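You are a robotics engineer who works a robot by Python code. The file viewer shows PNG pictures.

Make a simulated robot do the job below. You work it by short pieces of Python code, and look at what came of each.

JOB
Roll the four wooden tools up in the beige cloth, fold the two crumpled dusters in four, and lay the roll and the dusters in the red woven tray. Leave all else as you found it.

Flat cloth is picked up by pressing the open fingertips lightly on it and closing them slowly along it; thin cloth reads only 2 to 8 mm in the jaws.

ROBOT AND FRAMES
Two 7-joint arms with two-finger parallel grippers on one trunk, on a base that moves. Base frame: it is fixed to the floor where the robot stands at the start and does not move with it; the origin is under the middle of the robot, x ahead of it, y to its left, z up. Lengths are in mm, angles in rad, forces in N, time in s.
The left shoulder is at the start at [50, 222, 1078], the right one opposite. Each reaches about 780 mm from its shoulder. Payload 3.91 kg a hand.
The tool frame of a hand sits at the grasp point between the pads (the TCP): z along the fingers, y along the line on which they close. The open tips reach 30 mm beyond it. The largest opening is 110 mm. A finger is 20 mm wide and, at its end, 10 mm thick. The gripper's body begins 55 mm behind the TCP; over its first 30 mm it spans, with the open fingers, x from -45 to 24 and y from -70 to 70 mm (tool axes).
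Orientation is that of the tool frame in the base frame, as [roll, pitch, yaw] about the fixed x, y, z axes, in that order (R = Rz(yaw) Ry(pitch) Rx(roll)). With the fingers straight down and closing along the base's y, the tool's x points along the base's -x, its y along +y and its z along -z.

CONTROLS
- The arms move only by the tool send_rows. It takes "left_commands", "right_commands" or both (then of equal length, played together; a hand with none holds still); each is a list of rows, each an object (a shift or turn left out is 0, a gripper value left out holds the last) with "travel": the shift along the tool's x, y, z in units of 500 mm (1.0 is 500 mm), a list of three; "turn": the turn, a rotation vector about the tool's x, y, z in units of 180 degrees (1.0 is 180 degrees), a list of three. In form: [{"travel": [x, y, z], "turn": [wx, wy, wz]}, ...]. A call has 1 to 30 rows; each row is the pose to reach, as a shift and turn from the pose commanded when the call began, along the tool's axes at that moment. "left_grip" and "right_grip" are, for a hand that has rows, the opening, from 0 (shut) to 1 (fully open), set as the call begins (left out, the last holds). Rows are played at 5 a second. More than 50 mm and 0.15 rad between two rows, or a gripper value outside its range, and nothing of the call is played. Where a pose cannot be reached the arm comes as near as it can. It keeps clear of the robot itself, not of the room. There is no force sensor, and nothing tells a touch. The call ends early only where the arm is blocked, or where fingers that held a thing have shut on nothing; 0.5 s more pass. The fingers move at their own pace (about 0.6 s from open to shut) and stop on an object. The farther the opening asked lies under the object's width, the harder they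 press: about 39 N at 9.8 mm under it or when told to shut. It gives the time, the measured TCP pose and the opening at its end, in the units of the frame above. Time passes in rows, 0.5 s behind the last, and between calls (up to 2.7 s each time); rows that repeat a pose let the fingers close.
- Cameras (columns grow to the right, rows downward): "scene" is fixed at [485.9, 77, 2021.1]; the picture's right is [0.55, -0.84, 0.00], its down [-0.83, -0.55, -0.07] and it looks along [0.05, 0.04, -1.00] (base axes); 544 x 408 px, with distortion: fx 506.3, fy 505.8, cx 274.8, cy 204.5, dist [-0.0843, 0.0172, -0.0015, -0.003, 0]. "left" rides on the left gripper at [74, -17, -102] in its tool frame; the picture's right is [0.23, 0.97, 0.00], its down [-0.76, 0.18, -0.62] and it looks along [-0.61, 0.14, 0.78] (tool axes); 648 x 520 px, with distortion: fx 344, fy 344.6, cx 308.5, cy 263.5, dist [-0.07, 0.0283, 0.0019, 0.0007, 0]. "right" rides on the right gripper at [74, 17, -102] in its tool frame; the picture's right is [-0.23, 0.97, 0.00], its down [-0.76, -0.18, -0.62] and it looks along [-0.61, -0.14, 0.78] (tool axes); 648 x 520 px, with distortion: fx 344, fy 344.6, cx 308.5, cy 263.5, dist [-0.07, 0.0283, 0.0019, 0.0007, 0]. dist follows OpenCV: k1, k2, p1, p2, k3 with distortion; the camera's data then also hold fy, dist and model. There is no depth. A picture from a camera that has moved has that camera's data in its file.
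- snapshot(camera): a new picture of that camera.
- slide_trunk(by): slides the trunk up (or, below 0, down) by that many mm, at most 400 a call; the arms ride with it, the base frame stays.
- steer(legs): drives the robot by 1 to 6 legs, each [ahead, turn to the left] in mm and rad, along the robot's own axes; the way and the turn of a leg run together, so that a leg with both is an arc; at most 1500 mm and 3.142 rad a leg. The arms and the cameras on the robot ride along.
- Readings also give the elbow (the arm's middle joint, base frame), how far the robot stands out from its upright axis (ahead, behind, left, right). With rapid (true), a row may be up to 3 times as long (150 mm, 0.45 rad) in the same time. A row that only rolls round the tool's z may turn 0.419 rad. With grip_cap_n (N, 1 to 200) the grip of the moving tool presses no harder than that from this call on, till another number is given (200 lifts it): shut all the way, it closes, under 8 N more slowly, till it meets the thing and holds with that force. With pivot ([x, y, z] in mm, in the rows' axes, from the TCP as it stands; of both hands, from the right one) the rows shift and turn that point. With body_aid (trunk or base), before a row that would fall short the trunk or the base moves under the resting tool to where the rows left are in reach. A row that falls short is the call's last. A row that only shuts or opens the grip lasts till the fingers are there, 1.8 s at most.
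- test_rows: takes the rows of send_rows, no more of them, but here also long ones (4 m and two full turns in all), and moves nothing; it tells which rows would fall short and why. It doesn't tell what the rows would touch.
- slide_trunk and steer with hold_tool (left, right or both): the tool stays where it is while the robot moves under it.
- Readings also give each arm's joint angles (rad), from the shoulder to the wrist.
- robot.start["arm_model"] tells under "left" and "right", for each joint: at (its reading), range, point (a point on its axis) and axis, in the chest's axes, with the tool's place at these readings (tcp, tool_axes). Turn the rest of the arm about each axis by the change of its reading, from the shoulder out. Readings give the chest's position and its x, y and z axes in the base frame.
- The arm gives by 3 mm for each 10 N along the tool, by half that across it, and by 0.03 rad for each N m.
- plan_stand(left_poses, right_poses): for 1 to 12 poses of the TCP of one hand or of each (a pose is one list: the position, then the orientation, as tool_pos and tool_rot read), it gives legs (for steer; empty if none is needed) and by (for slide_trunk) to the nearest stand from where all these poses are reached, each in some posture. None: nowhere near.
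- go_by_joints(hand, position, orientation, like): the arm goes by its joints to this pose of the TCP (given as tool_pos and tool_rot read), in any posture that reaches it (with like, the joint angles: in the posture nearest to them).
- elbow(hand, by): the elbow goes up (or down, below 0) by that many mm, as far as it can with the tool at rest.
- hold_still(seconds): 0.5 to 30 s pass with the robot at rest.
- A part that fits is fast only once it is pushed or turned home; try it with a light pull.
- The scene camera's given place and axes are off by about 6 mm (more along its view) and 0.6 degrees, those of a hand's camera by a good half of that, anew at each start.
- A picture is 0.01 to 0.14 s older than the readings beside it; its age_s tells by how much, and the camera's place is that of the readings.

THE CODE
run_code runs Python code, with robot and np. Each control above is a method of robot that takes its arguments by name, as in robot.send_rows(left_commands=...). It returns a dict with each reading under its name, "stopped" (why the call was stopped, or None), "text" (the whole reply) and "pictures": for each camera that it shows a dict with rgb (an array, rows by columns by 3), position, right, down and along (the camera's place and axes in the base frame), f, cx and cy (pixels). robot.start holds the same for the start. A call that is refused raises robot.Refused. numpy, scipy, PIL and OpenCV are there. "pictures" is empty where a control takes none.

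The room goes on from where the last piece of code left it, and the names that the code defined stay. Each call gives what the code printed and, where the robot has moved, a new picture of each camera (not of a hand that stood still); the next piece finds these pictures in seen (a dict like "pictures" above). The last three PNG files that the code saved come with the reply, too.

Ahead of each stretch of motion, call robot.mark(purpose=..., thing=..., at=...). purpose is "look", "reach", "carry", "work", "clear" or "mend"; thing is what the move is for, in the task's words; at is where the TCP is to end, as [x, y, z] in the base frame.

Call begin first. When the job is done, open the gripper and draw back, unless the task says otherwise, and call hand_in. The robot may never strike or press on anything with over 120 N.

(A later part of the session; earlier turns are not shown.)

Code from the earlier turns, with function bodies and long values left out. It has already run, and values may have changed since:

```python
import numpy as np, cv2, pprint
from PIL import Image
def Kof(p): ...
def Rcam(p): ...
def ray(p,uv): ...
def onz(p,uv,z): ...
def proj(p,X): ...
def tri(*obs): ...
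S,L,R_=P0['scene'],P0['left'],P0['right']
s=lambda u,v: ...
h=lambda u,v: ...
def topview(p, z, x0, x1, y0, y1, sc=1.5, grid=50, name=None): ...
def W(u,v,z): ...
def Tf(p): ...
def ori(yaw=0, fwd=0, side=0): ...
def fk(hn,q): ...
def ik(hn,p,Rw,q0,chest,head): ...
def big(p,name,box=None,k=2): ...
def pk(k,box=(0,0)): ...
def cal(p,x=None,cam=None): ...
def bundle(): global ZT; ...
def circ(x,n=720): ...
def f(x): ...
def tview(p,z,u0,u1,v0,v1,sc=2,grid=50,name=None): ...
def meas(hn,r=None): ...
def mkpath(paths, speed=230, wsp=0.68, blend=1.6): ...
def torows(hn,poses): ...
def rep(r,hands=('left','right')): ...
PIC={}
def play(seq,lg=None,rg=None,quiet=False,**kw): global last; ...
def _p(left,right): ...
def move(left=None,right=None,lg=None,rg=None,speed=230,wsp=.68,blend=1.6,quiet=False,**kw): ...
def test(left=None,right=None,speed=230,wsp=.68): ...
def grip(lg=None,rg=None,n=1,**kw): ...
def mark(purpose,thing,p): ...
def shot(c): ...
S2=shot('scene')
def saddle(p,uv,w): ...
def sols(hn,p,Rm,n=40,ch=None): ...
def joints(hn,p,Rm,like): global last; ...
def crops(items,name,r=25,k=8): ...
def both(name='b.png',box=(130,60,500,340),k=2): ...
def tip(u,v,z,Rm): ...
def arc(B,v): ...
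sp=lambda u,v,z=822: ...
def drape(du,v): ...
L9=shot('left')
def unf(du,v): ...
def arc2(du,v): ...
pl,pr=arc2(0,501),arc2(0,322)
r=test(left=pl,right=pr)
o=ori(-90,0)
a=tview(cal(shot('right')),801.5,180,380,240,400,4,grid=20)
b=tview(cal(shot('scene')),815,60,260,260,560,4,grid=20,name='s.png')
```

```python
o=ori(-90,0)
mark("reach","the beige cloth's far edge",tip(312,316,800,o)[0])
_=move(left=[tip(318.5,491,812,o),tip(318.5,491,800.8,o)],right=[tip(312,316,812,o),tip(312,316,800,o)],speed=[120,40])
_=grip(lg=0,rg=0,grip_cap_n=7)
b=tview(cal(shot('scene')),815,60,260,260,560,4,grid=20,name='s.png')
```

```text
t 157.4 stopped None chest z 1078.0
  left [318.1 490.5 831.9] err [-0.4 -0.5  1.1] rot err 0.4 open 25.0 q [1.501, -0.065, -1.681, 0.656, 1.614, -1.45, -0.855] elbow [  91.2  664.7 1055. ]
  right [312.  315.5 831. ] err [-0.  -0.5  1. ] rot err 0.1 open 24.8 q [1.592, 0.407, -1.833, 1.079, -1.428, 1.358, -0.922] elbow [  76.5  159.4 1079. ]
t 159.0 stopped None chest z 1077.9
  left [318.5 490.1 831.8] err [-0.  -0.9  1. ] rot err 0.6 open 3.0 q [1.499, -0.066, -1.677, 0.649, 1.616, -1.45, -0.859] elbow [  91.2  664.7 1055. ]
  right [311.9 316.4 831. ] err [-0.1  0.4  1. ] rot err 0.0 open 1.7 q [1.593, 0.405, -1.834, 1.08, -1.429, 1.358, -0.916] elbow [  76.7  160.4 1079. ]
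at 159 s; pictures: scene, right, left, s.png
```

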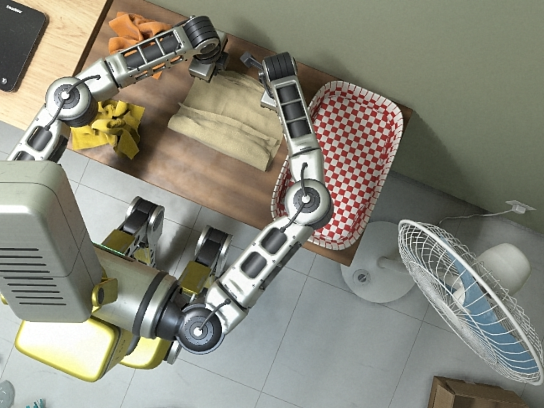

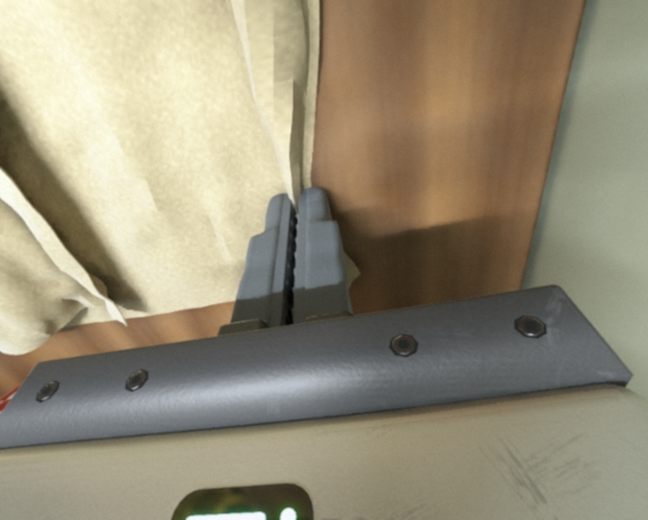

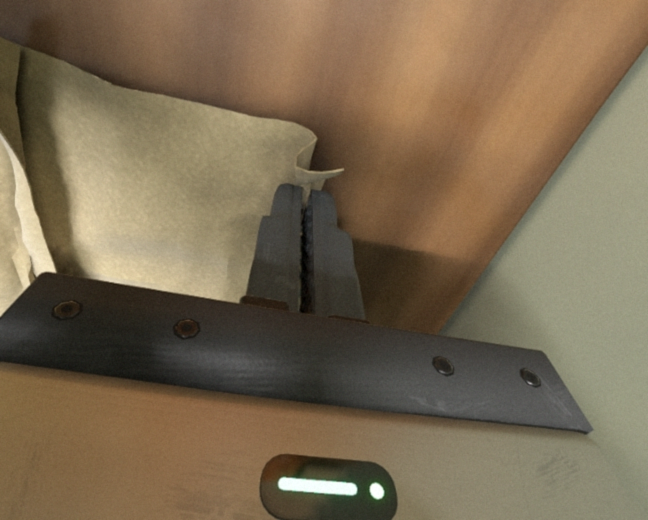

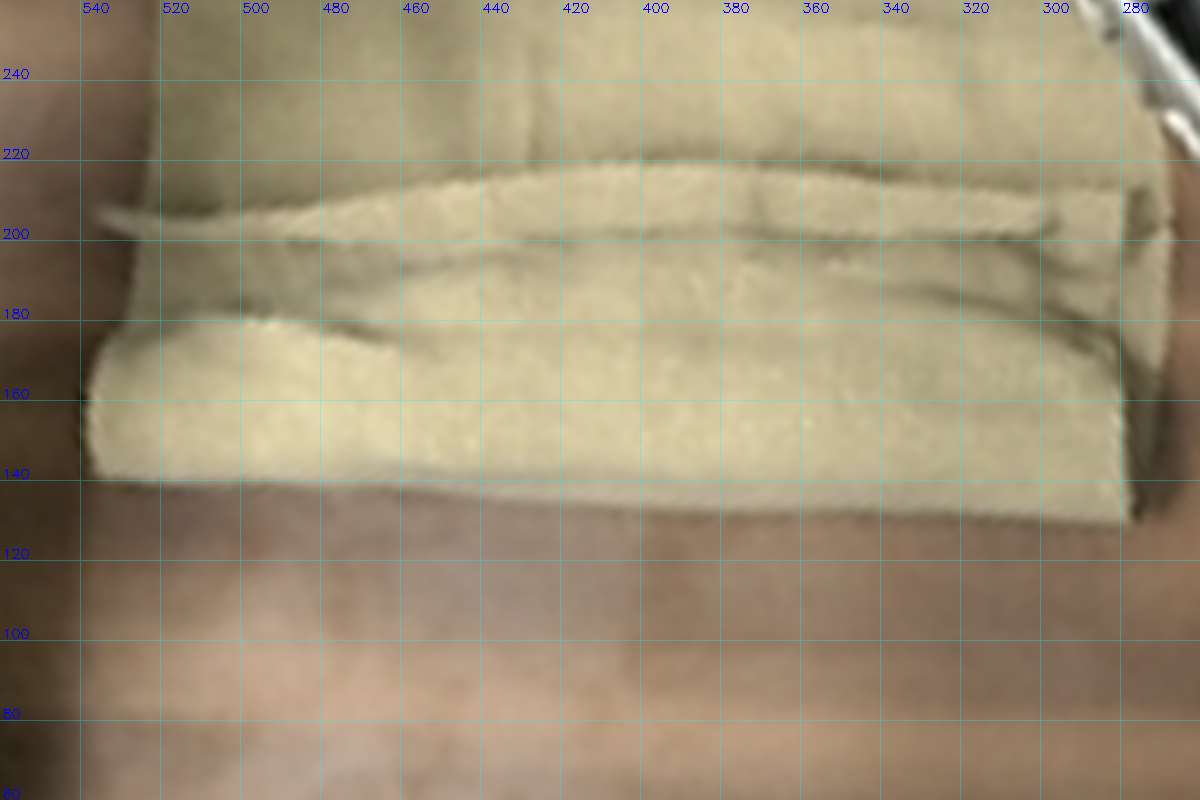

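```python
def drape(du,v): return [tip(u+du,v+dv,z,ori(-90,f)) for u,dv,z,f in [(300,0,842,0),(270,1,888,0),(224,2,918,0),(180,4,926,0),(132,5,913,0),(99,6,879,0),(90,6,841,0),(96,6,812,0)]]
pl,pr=drape(6,491),drape(-2,316)
r=test(left=pl,right=pr,speed=150)
if 'every row is in reach' in r['text']:
    mark("work","the beige cloth (wind it over the tools)",pr[-1][0])
    _=move(left=pl,right=pr,speed=[110,140,140,140,140,130,100,70],grip_cap_n=20,blend=1.2)
    both(box=(100,0,648,340))
    b=tview(cal(shot('scene')),820,40,240,250,570,4,grid=20,name='s.png')
```

```text
14 rows: every row is in reach
t 162.8 stopped None chest z 1077.3
  left [102.4 496.9 842.1] err [ 0.4 -0.1  0.1] rot err 0.5 open 2.0 q [1.557, 0.335, -1.709, 1.904, 1.513, -1.435, -0.003] elbow [  83.4  783.3 1071. ]
  right [ 94.  322.6 841.4] err [ 0.   0.6 -0.6] rot err 0.1 open 1.8 q [1.724, 0.819, -1.916, 2.173, -1.616, 1.318, -0.23] elbow [  10.6   55.  1104. ]
at 163 s; pictures: scene, right, left, s.png
```

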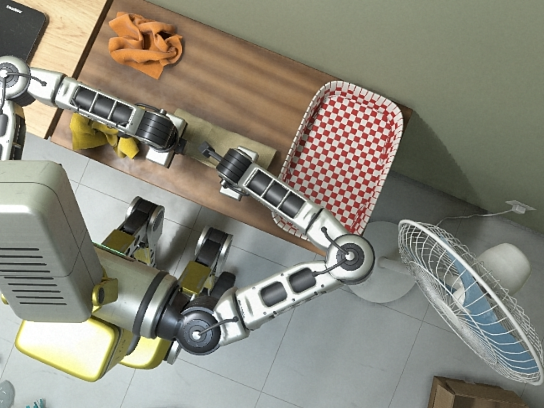

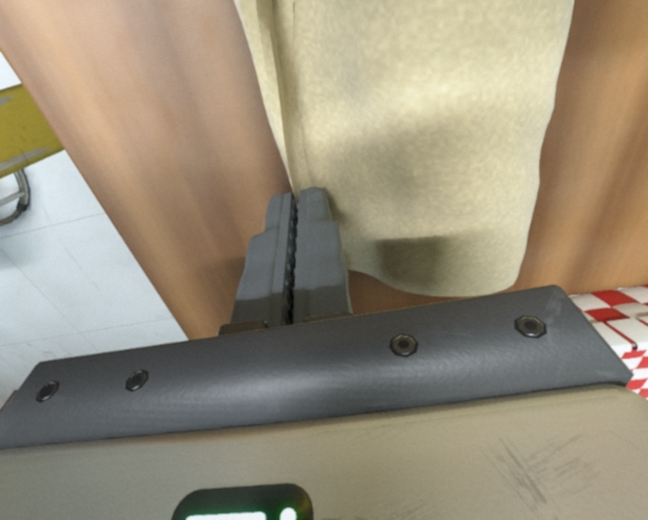

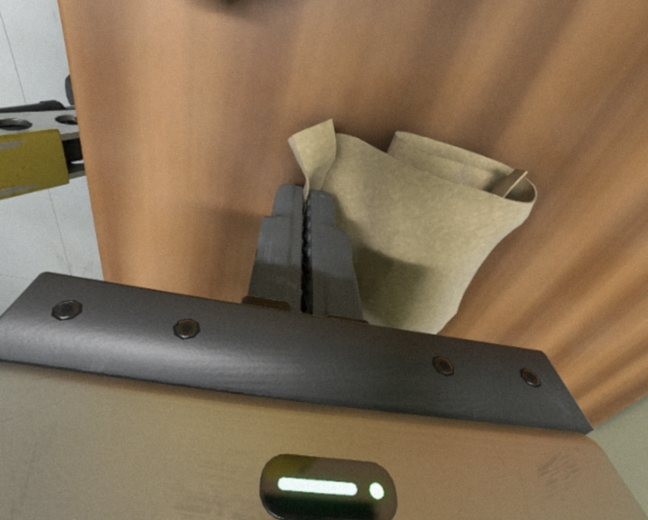

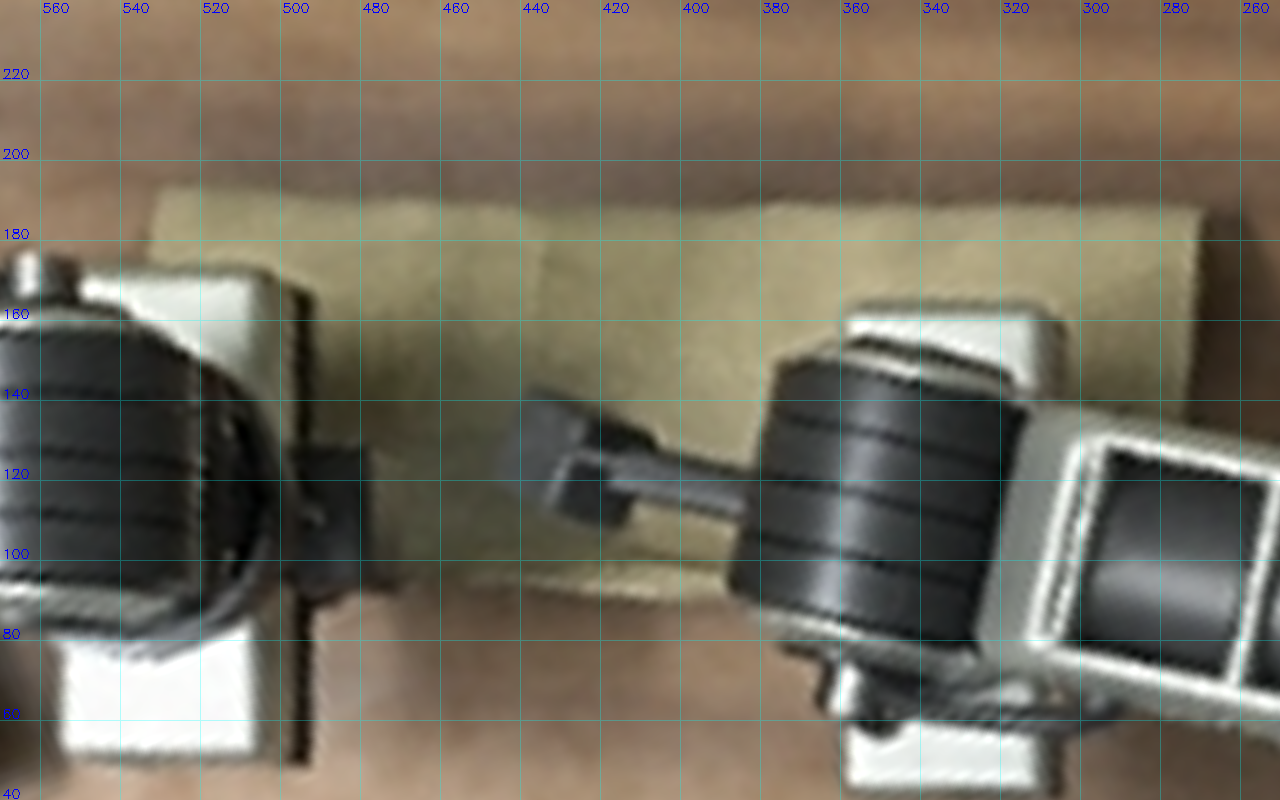

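```python
o=ori(-90,0)
mark("work","the beige cloth (wind it over the tools)",tip(88,322,806,o)[0])
_=move(left=[tip(96,497,806,o)],right=[tip(88,322,806,o)],speed=40,quiet=True)
mark("clear","the beige cloth's end",tip(70,325,865,o)[0])
_=move(left=[tip(94,497,806,o),tip(76,497,815,o),tip(76,510,865,o)],right=[tip(86,322,806,o),tip(68,322,815,o),tip(70,325,865,o)],lg=20,rg=20,speed=[6,80,200],quiet=True)
mark("reach","the rolled-up tools",tip(157,402,862,o)[0])
_=move(left=[(W(110,570,925),ori(-85)),(W(160,650,940),ori(-80))],right=[tip(120,365,872,o),tip(157,402,862,o)],lg=60,rg=80)
both(box=(0,0,648,340),k=1)
b=tview(cal(shot('scene')),820,40,240,250,570,4,grid=20,name='s.png')
big(PIC['left'],'l.png',(130,120,480,330),4)
```

```text
t 167.6 stopped None chest z 1077.0
  left [161.  650.3 940.3] err [1.  0.3 0.3] rot err 0.3 open 60.0 q [1.724, 0.789, -1.58, 1.906, 1.705, -1.623, -0.278] elbow [  17.6  901.9 1111. ]
  right [156.6 401.7 891.7] err [-0.4 -0.3 -0.3] rot err 0.1 open 80.2 q [1.78, 0.504, -1.805, 1.836, -1.426, 1.396, -0.274] elbow [  60.2  133.  1128. ]
at 168 s; pictures: scene, right, left, b.png, s.png, l.png
```

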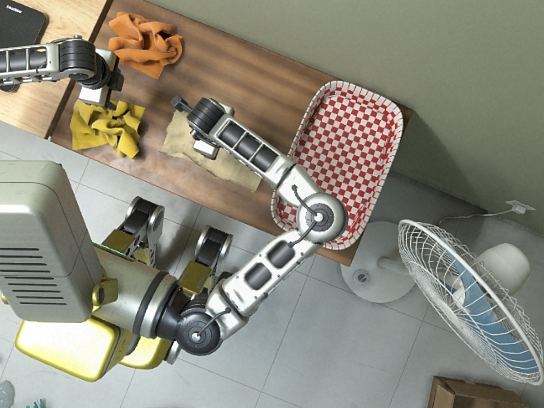

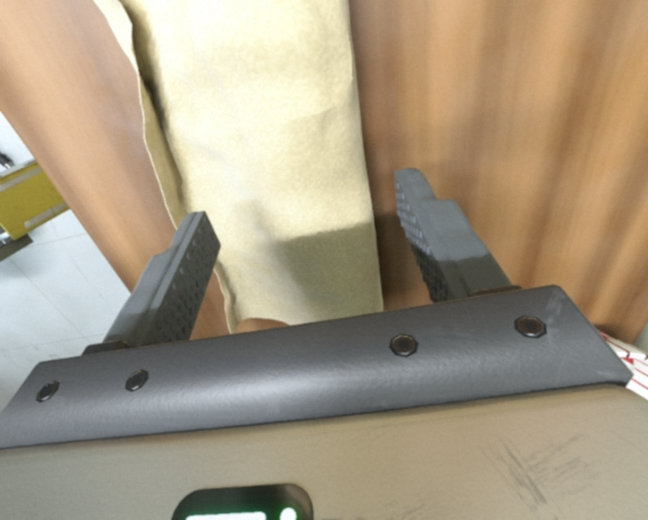

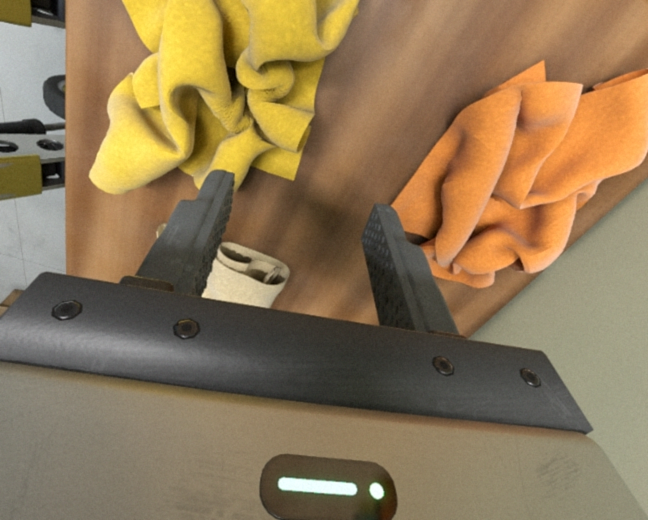

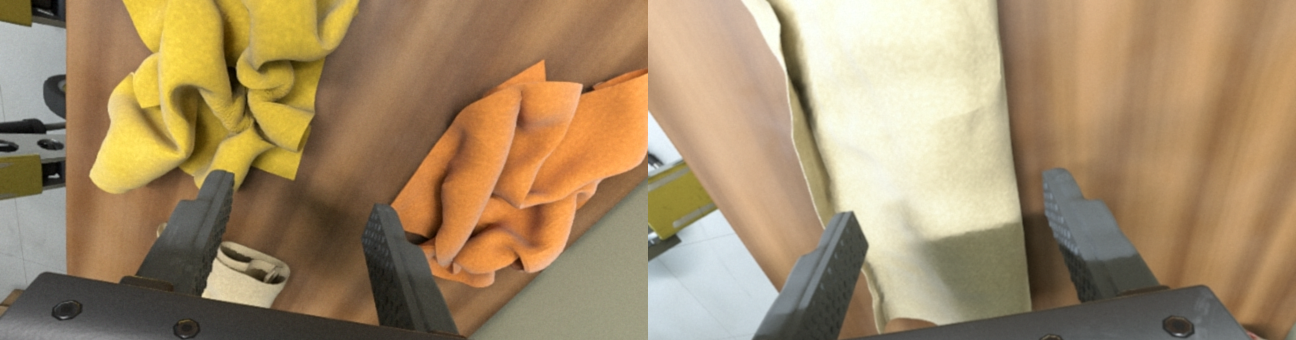

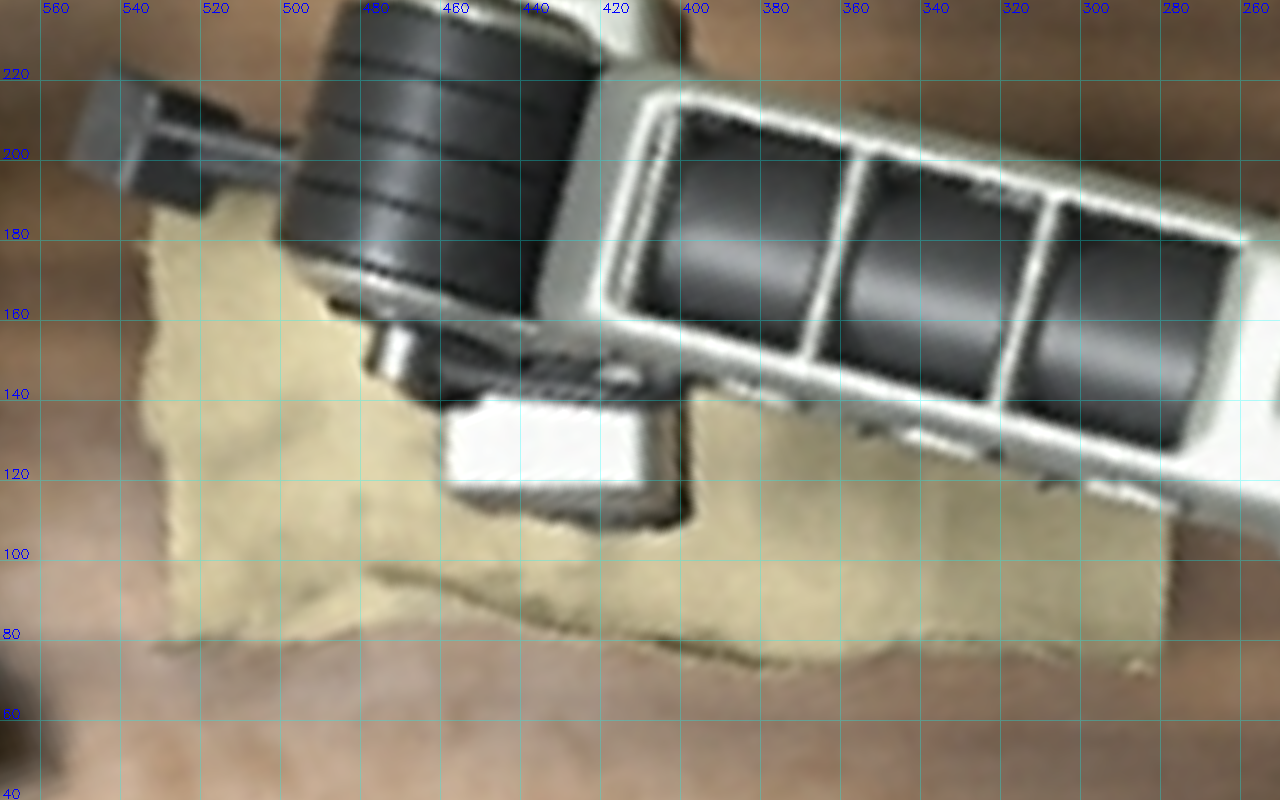

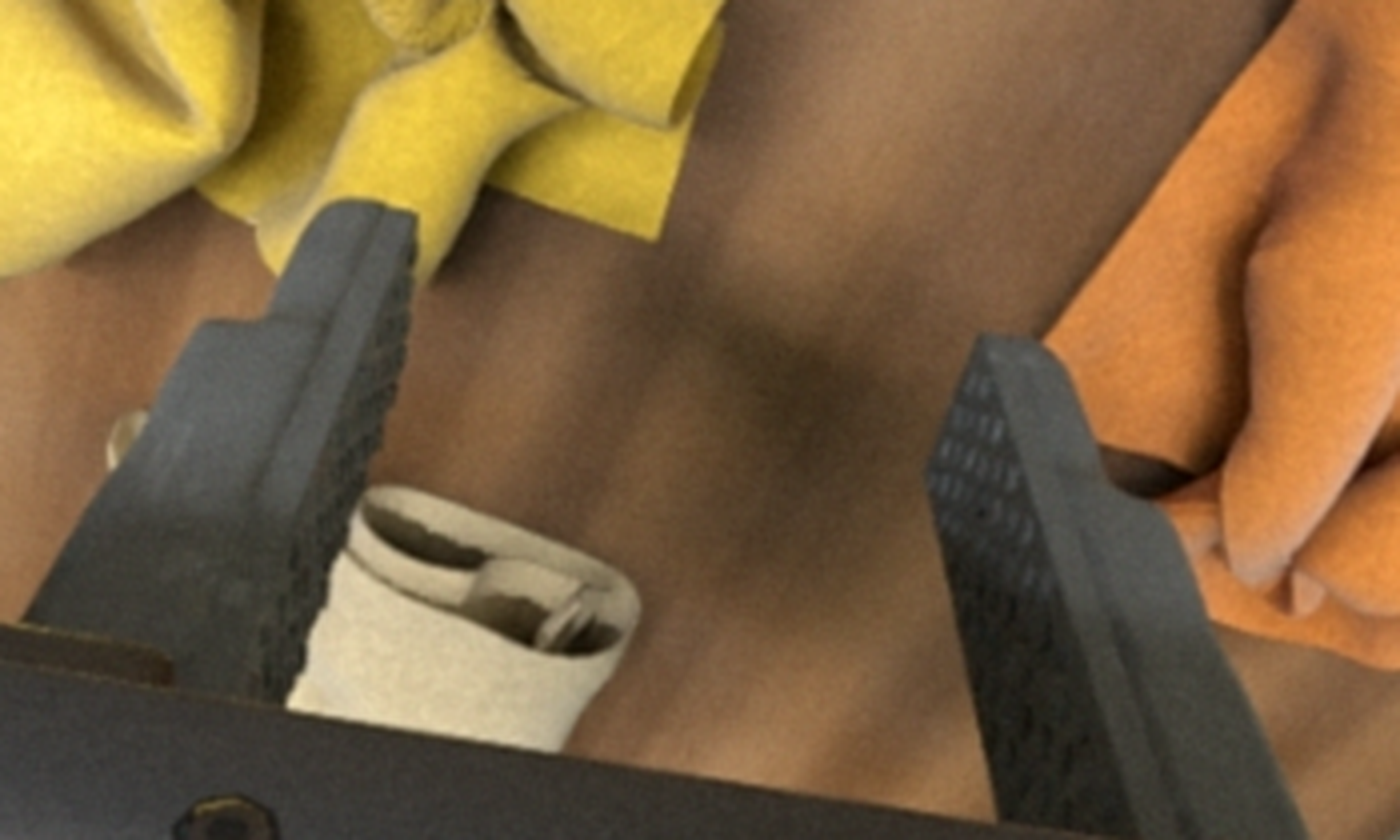

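```python
L10=PIC['left']
o=ori(-91)
mark("reach","the rolled-up tools",tip(159,402,802.3,o)[0])
_=move(right=[tip(159,402,830,o),tip(159,402,802.3,o)],speed=[150,70])
_=grip(rg=0,grip_cap_n=12)
shot('left');big(PIC['left'],'l.png',(130,160,400,330),4)
b=tview(cal(shot('scene')),820,40,240,250,570,4,grid=20,name='s.png')
```

```text
t 169.3 stopped None chest z 1077.0
  right [158.5 402.  832. ] err [-0.5  0.  -0.3] rot err 0.3 open 80.2 q [1.669, 0.483, -1.871, 1.812, -1.546, 1.3, -0.248] elbow [  67.4  138.8 1098. ]
t 172.1 stopped None chest z 1077.0
  right [159.2 402.2 831.7] err [ 0.2  0.2 -0.6] rot err 0.3 open 46.7 q [1.669, 0.482, -1.871, 1.806, -1.546, 1.302, -0.25] elbow [  67.4  138.8 1098. ]
at 172 s; pictures: scene, right, l.png, s.png
```

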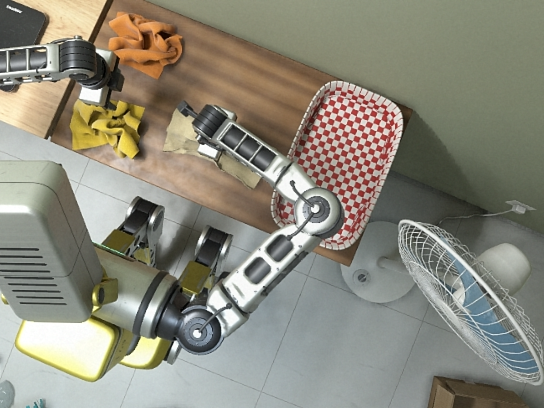

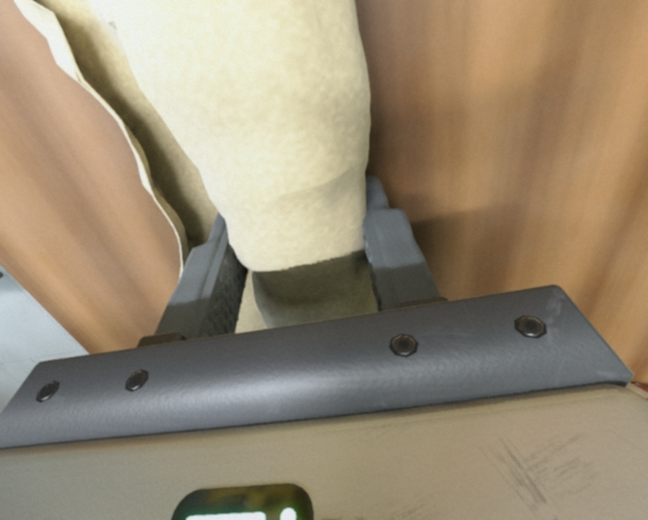

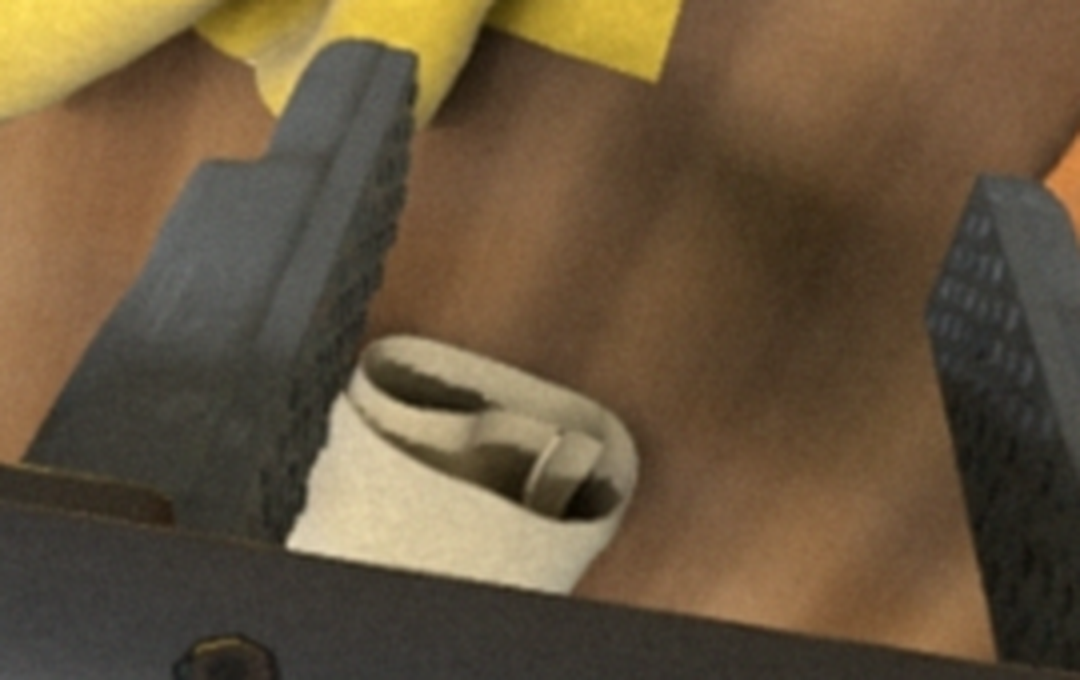

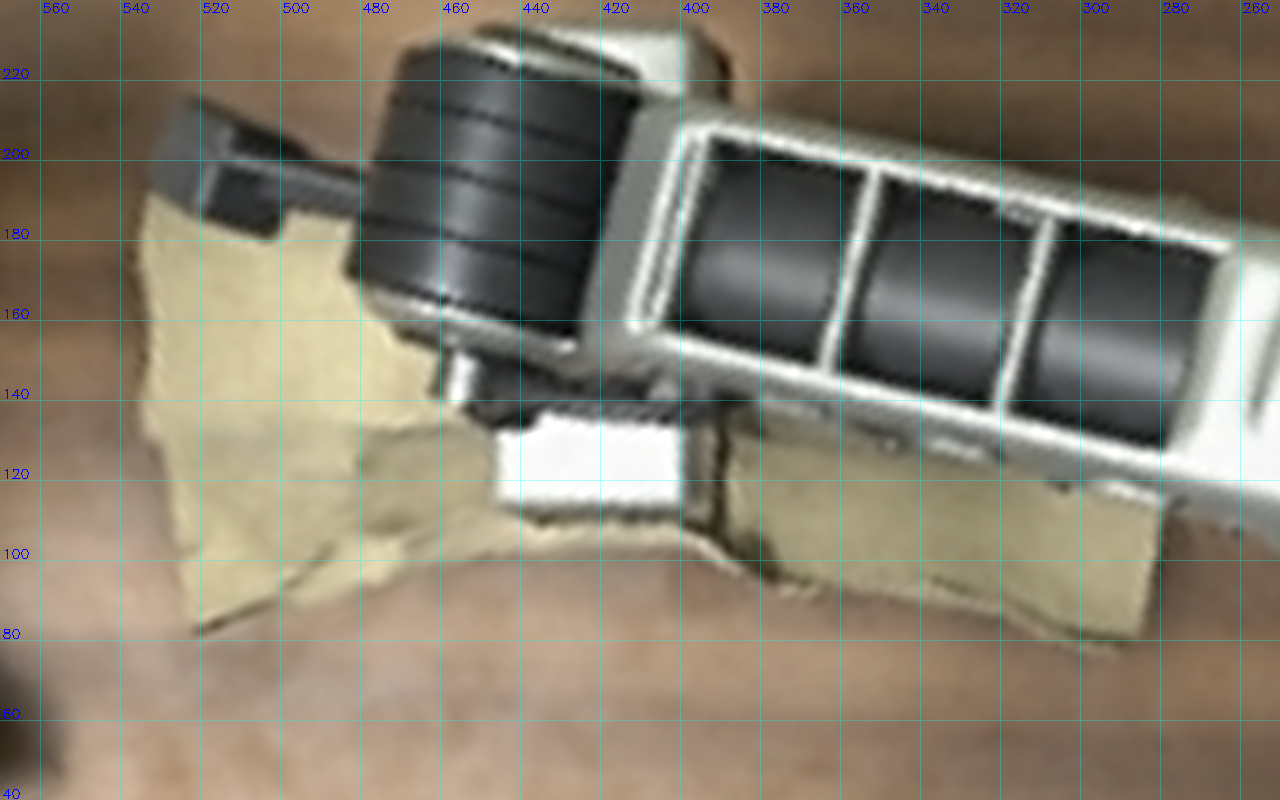

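```python
pr=[tip(u,402,z,ori(-91,f)) for u,z,f in [(165,804,0),(310,804,0),(346,832,24),(368,874,54),(350,850,54),(324,833,42),(303,815,20),(290,803.5,0)]]
r=test(right=pr)
if 'every row is in reach' in r['text']:
    mark("work","the beige cloth (wind its end under the roll)",pr[-1][0])
    _=move(right=pr,speed=[60,170,150,150,130,130,130,100],wsp=.72,blend=1.2)
    b=tview(cal(shot('scene')),815,200,420,250,570,4,grid=20,name='s.png')
    big(shot('right'),'r.png',(0,0,648,380),2)
    shot('left');big(PIC['left'],'l.png',(200,180,500,350),4)
```

```text
20 rows: every row is in reach
t 176.8 stopped None chest z 1077.1
  right [289.4 402.3 833.4] err [-0.6  0.3 -0.1] rot err 0.4 open 46.6 q [1.618, 0.251, -1.857, 1.122, -1.401, 1.342, -0.71] elbow [  88.1  204.  1085. ]
at 177 s; pictures: scene, right, s.png, r.png, l.png
```

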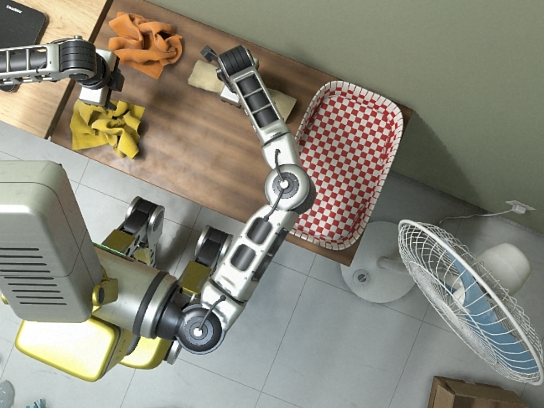

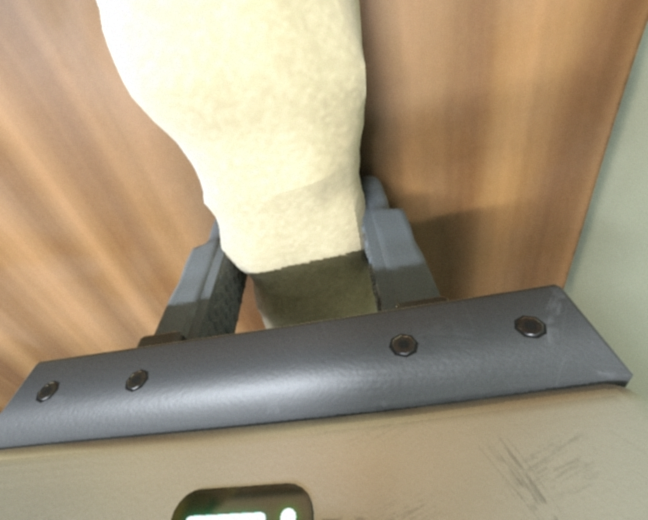

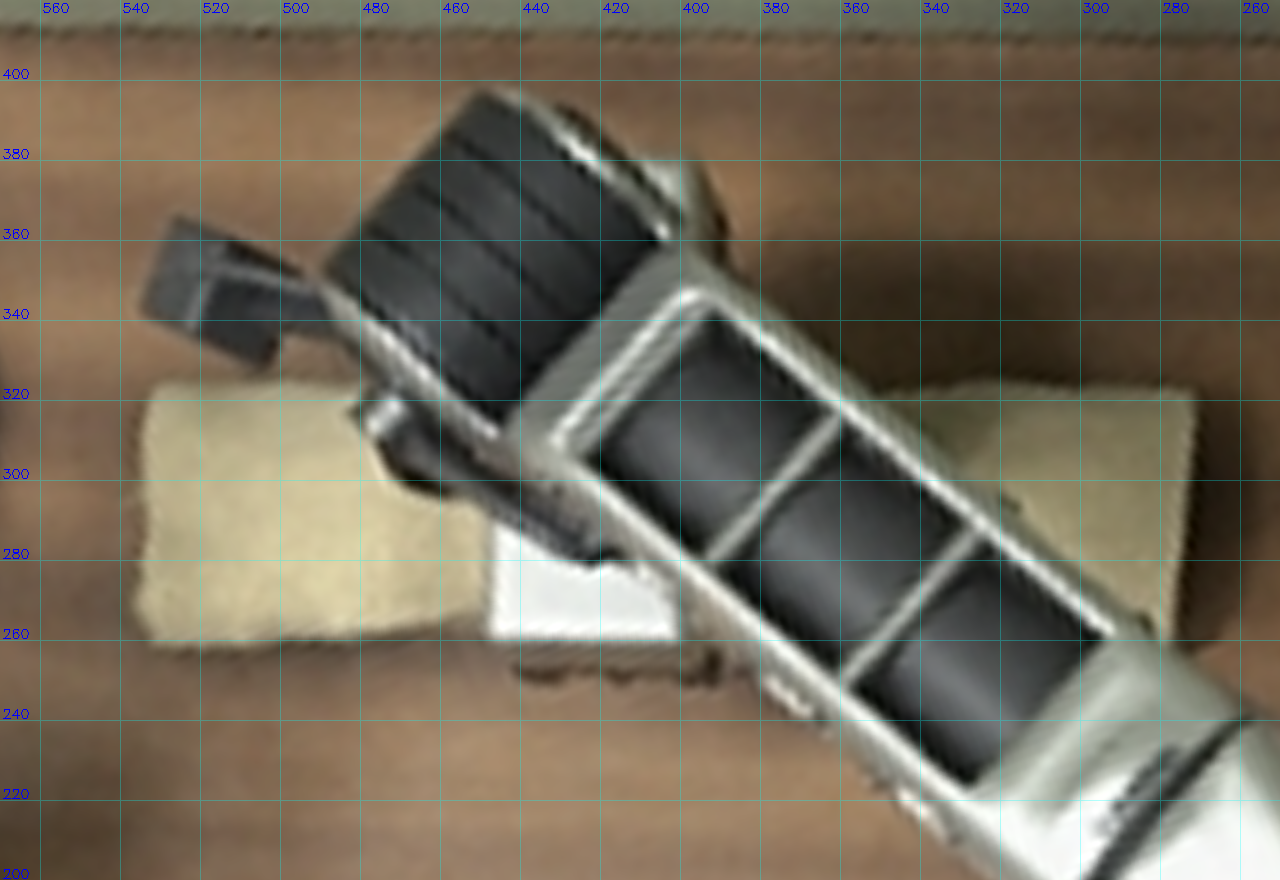

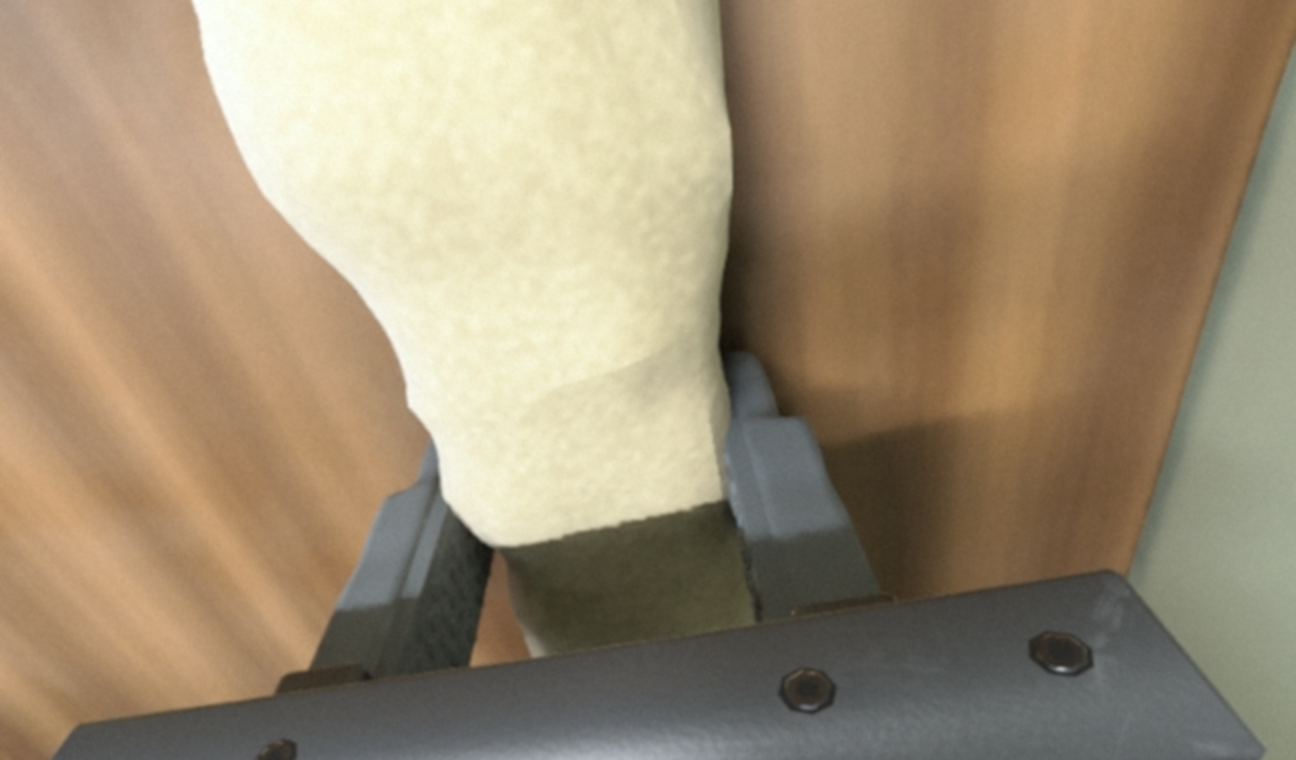

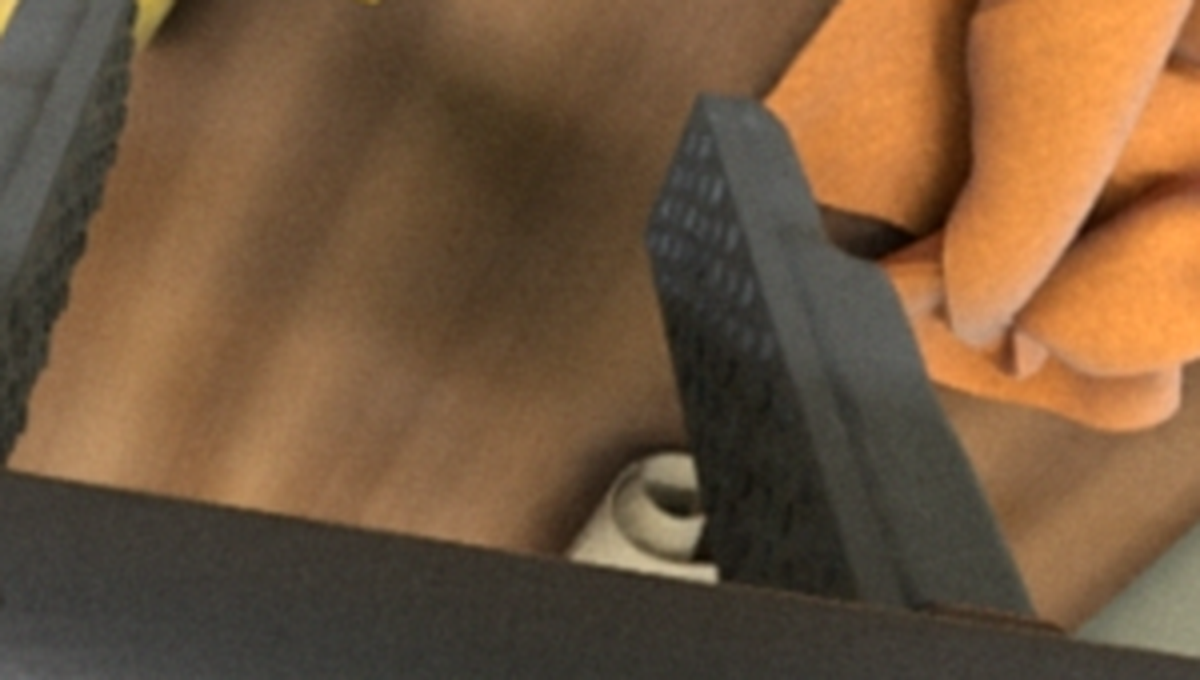

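```python
Sx=cal(shot('scene'))
ims=[tview(p,815,-20,220,540,800,3.2,grid=20) for p in (cal(S2),cal(L),cal(L9),cal(L10))]
Image.fromarray(np.vstack([np.hstack(ims[:2]),np.hstack(ims[2:])])).save('top.png')
big(L9,'l.png',(140,0,470,280),5)
big(L,'l2.png',(420,110,648,300),7)
```

```text
at 177 s; pictures: top.png, l.png, l2.png
```

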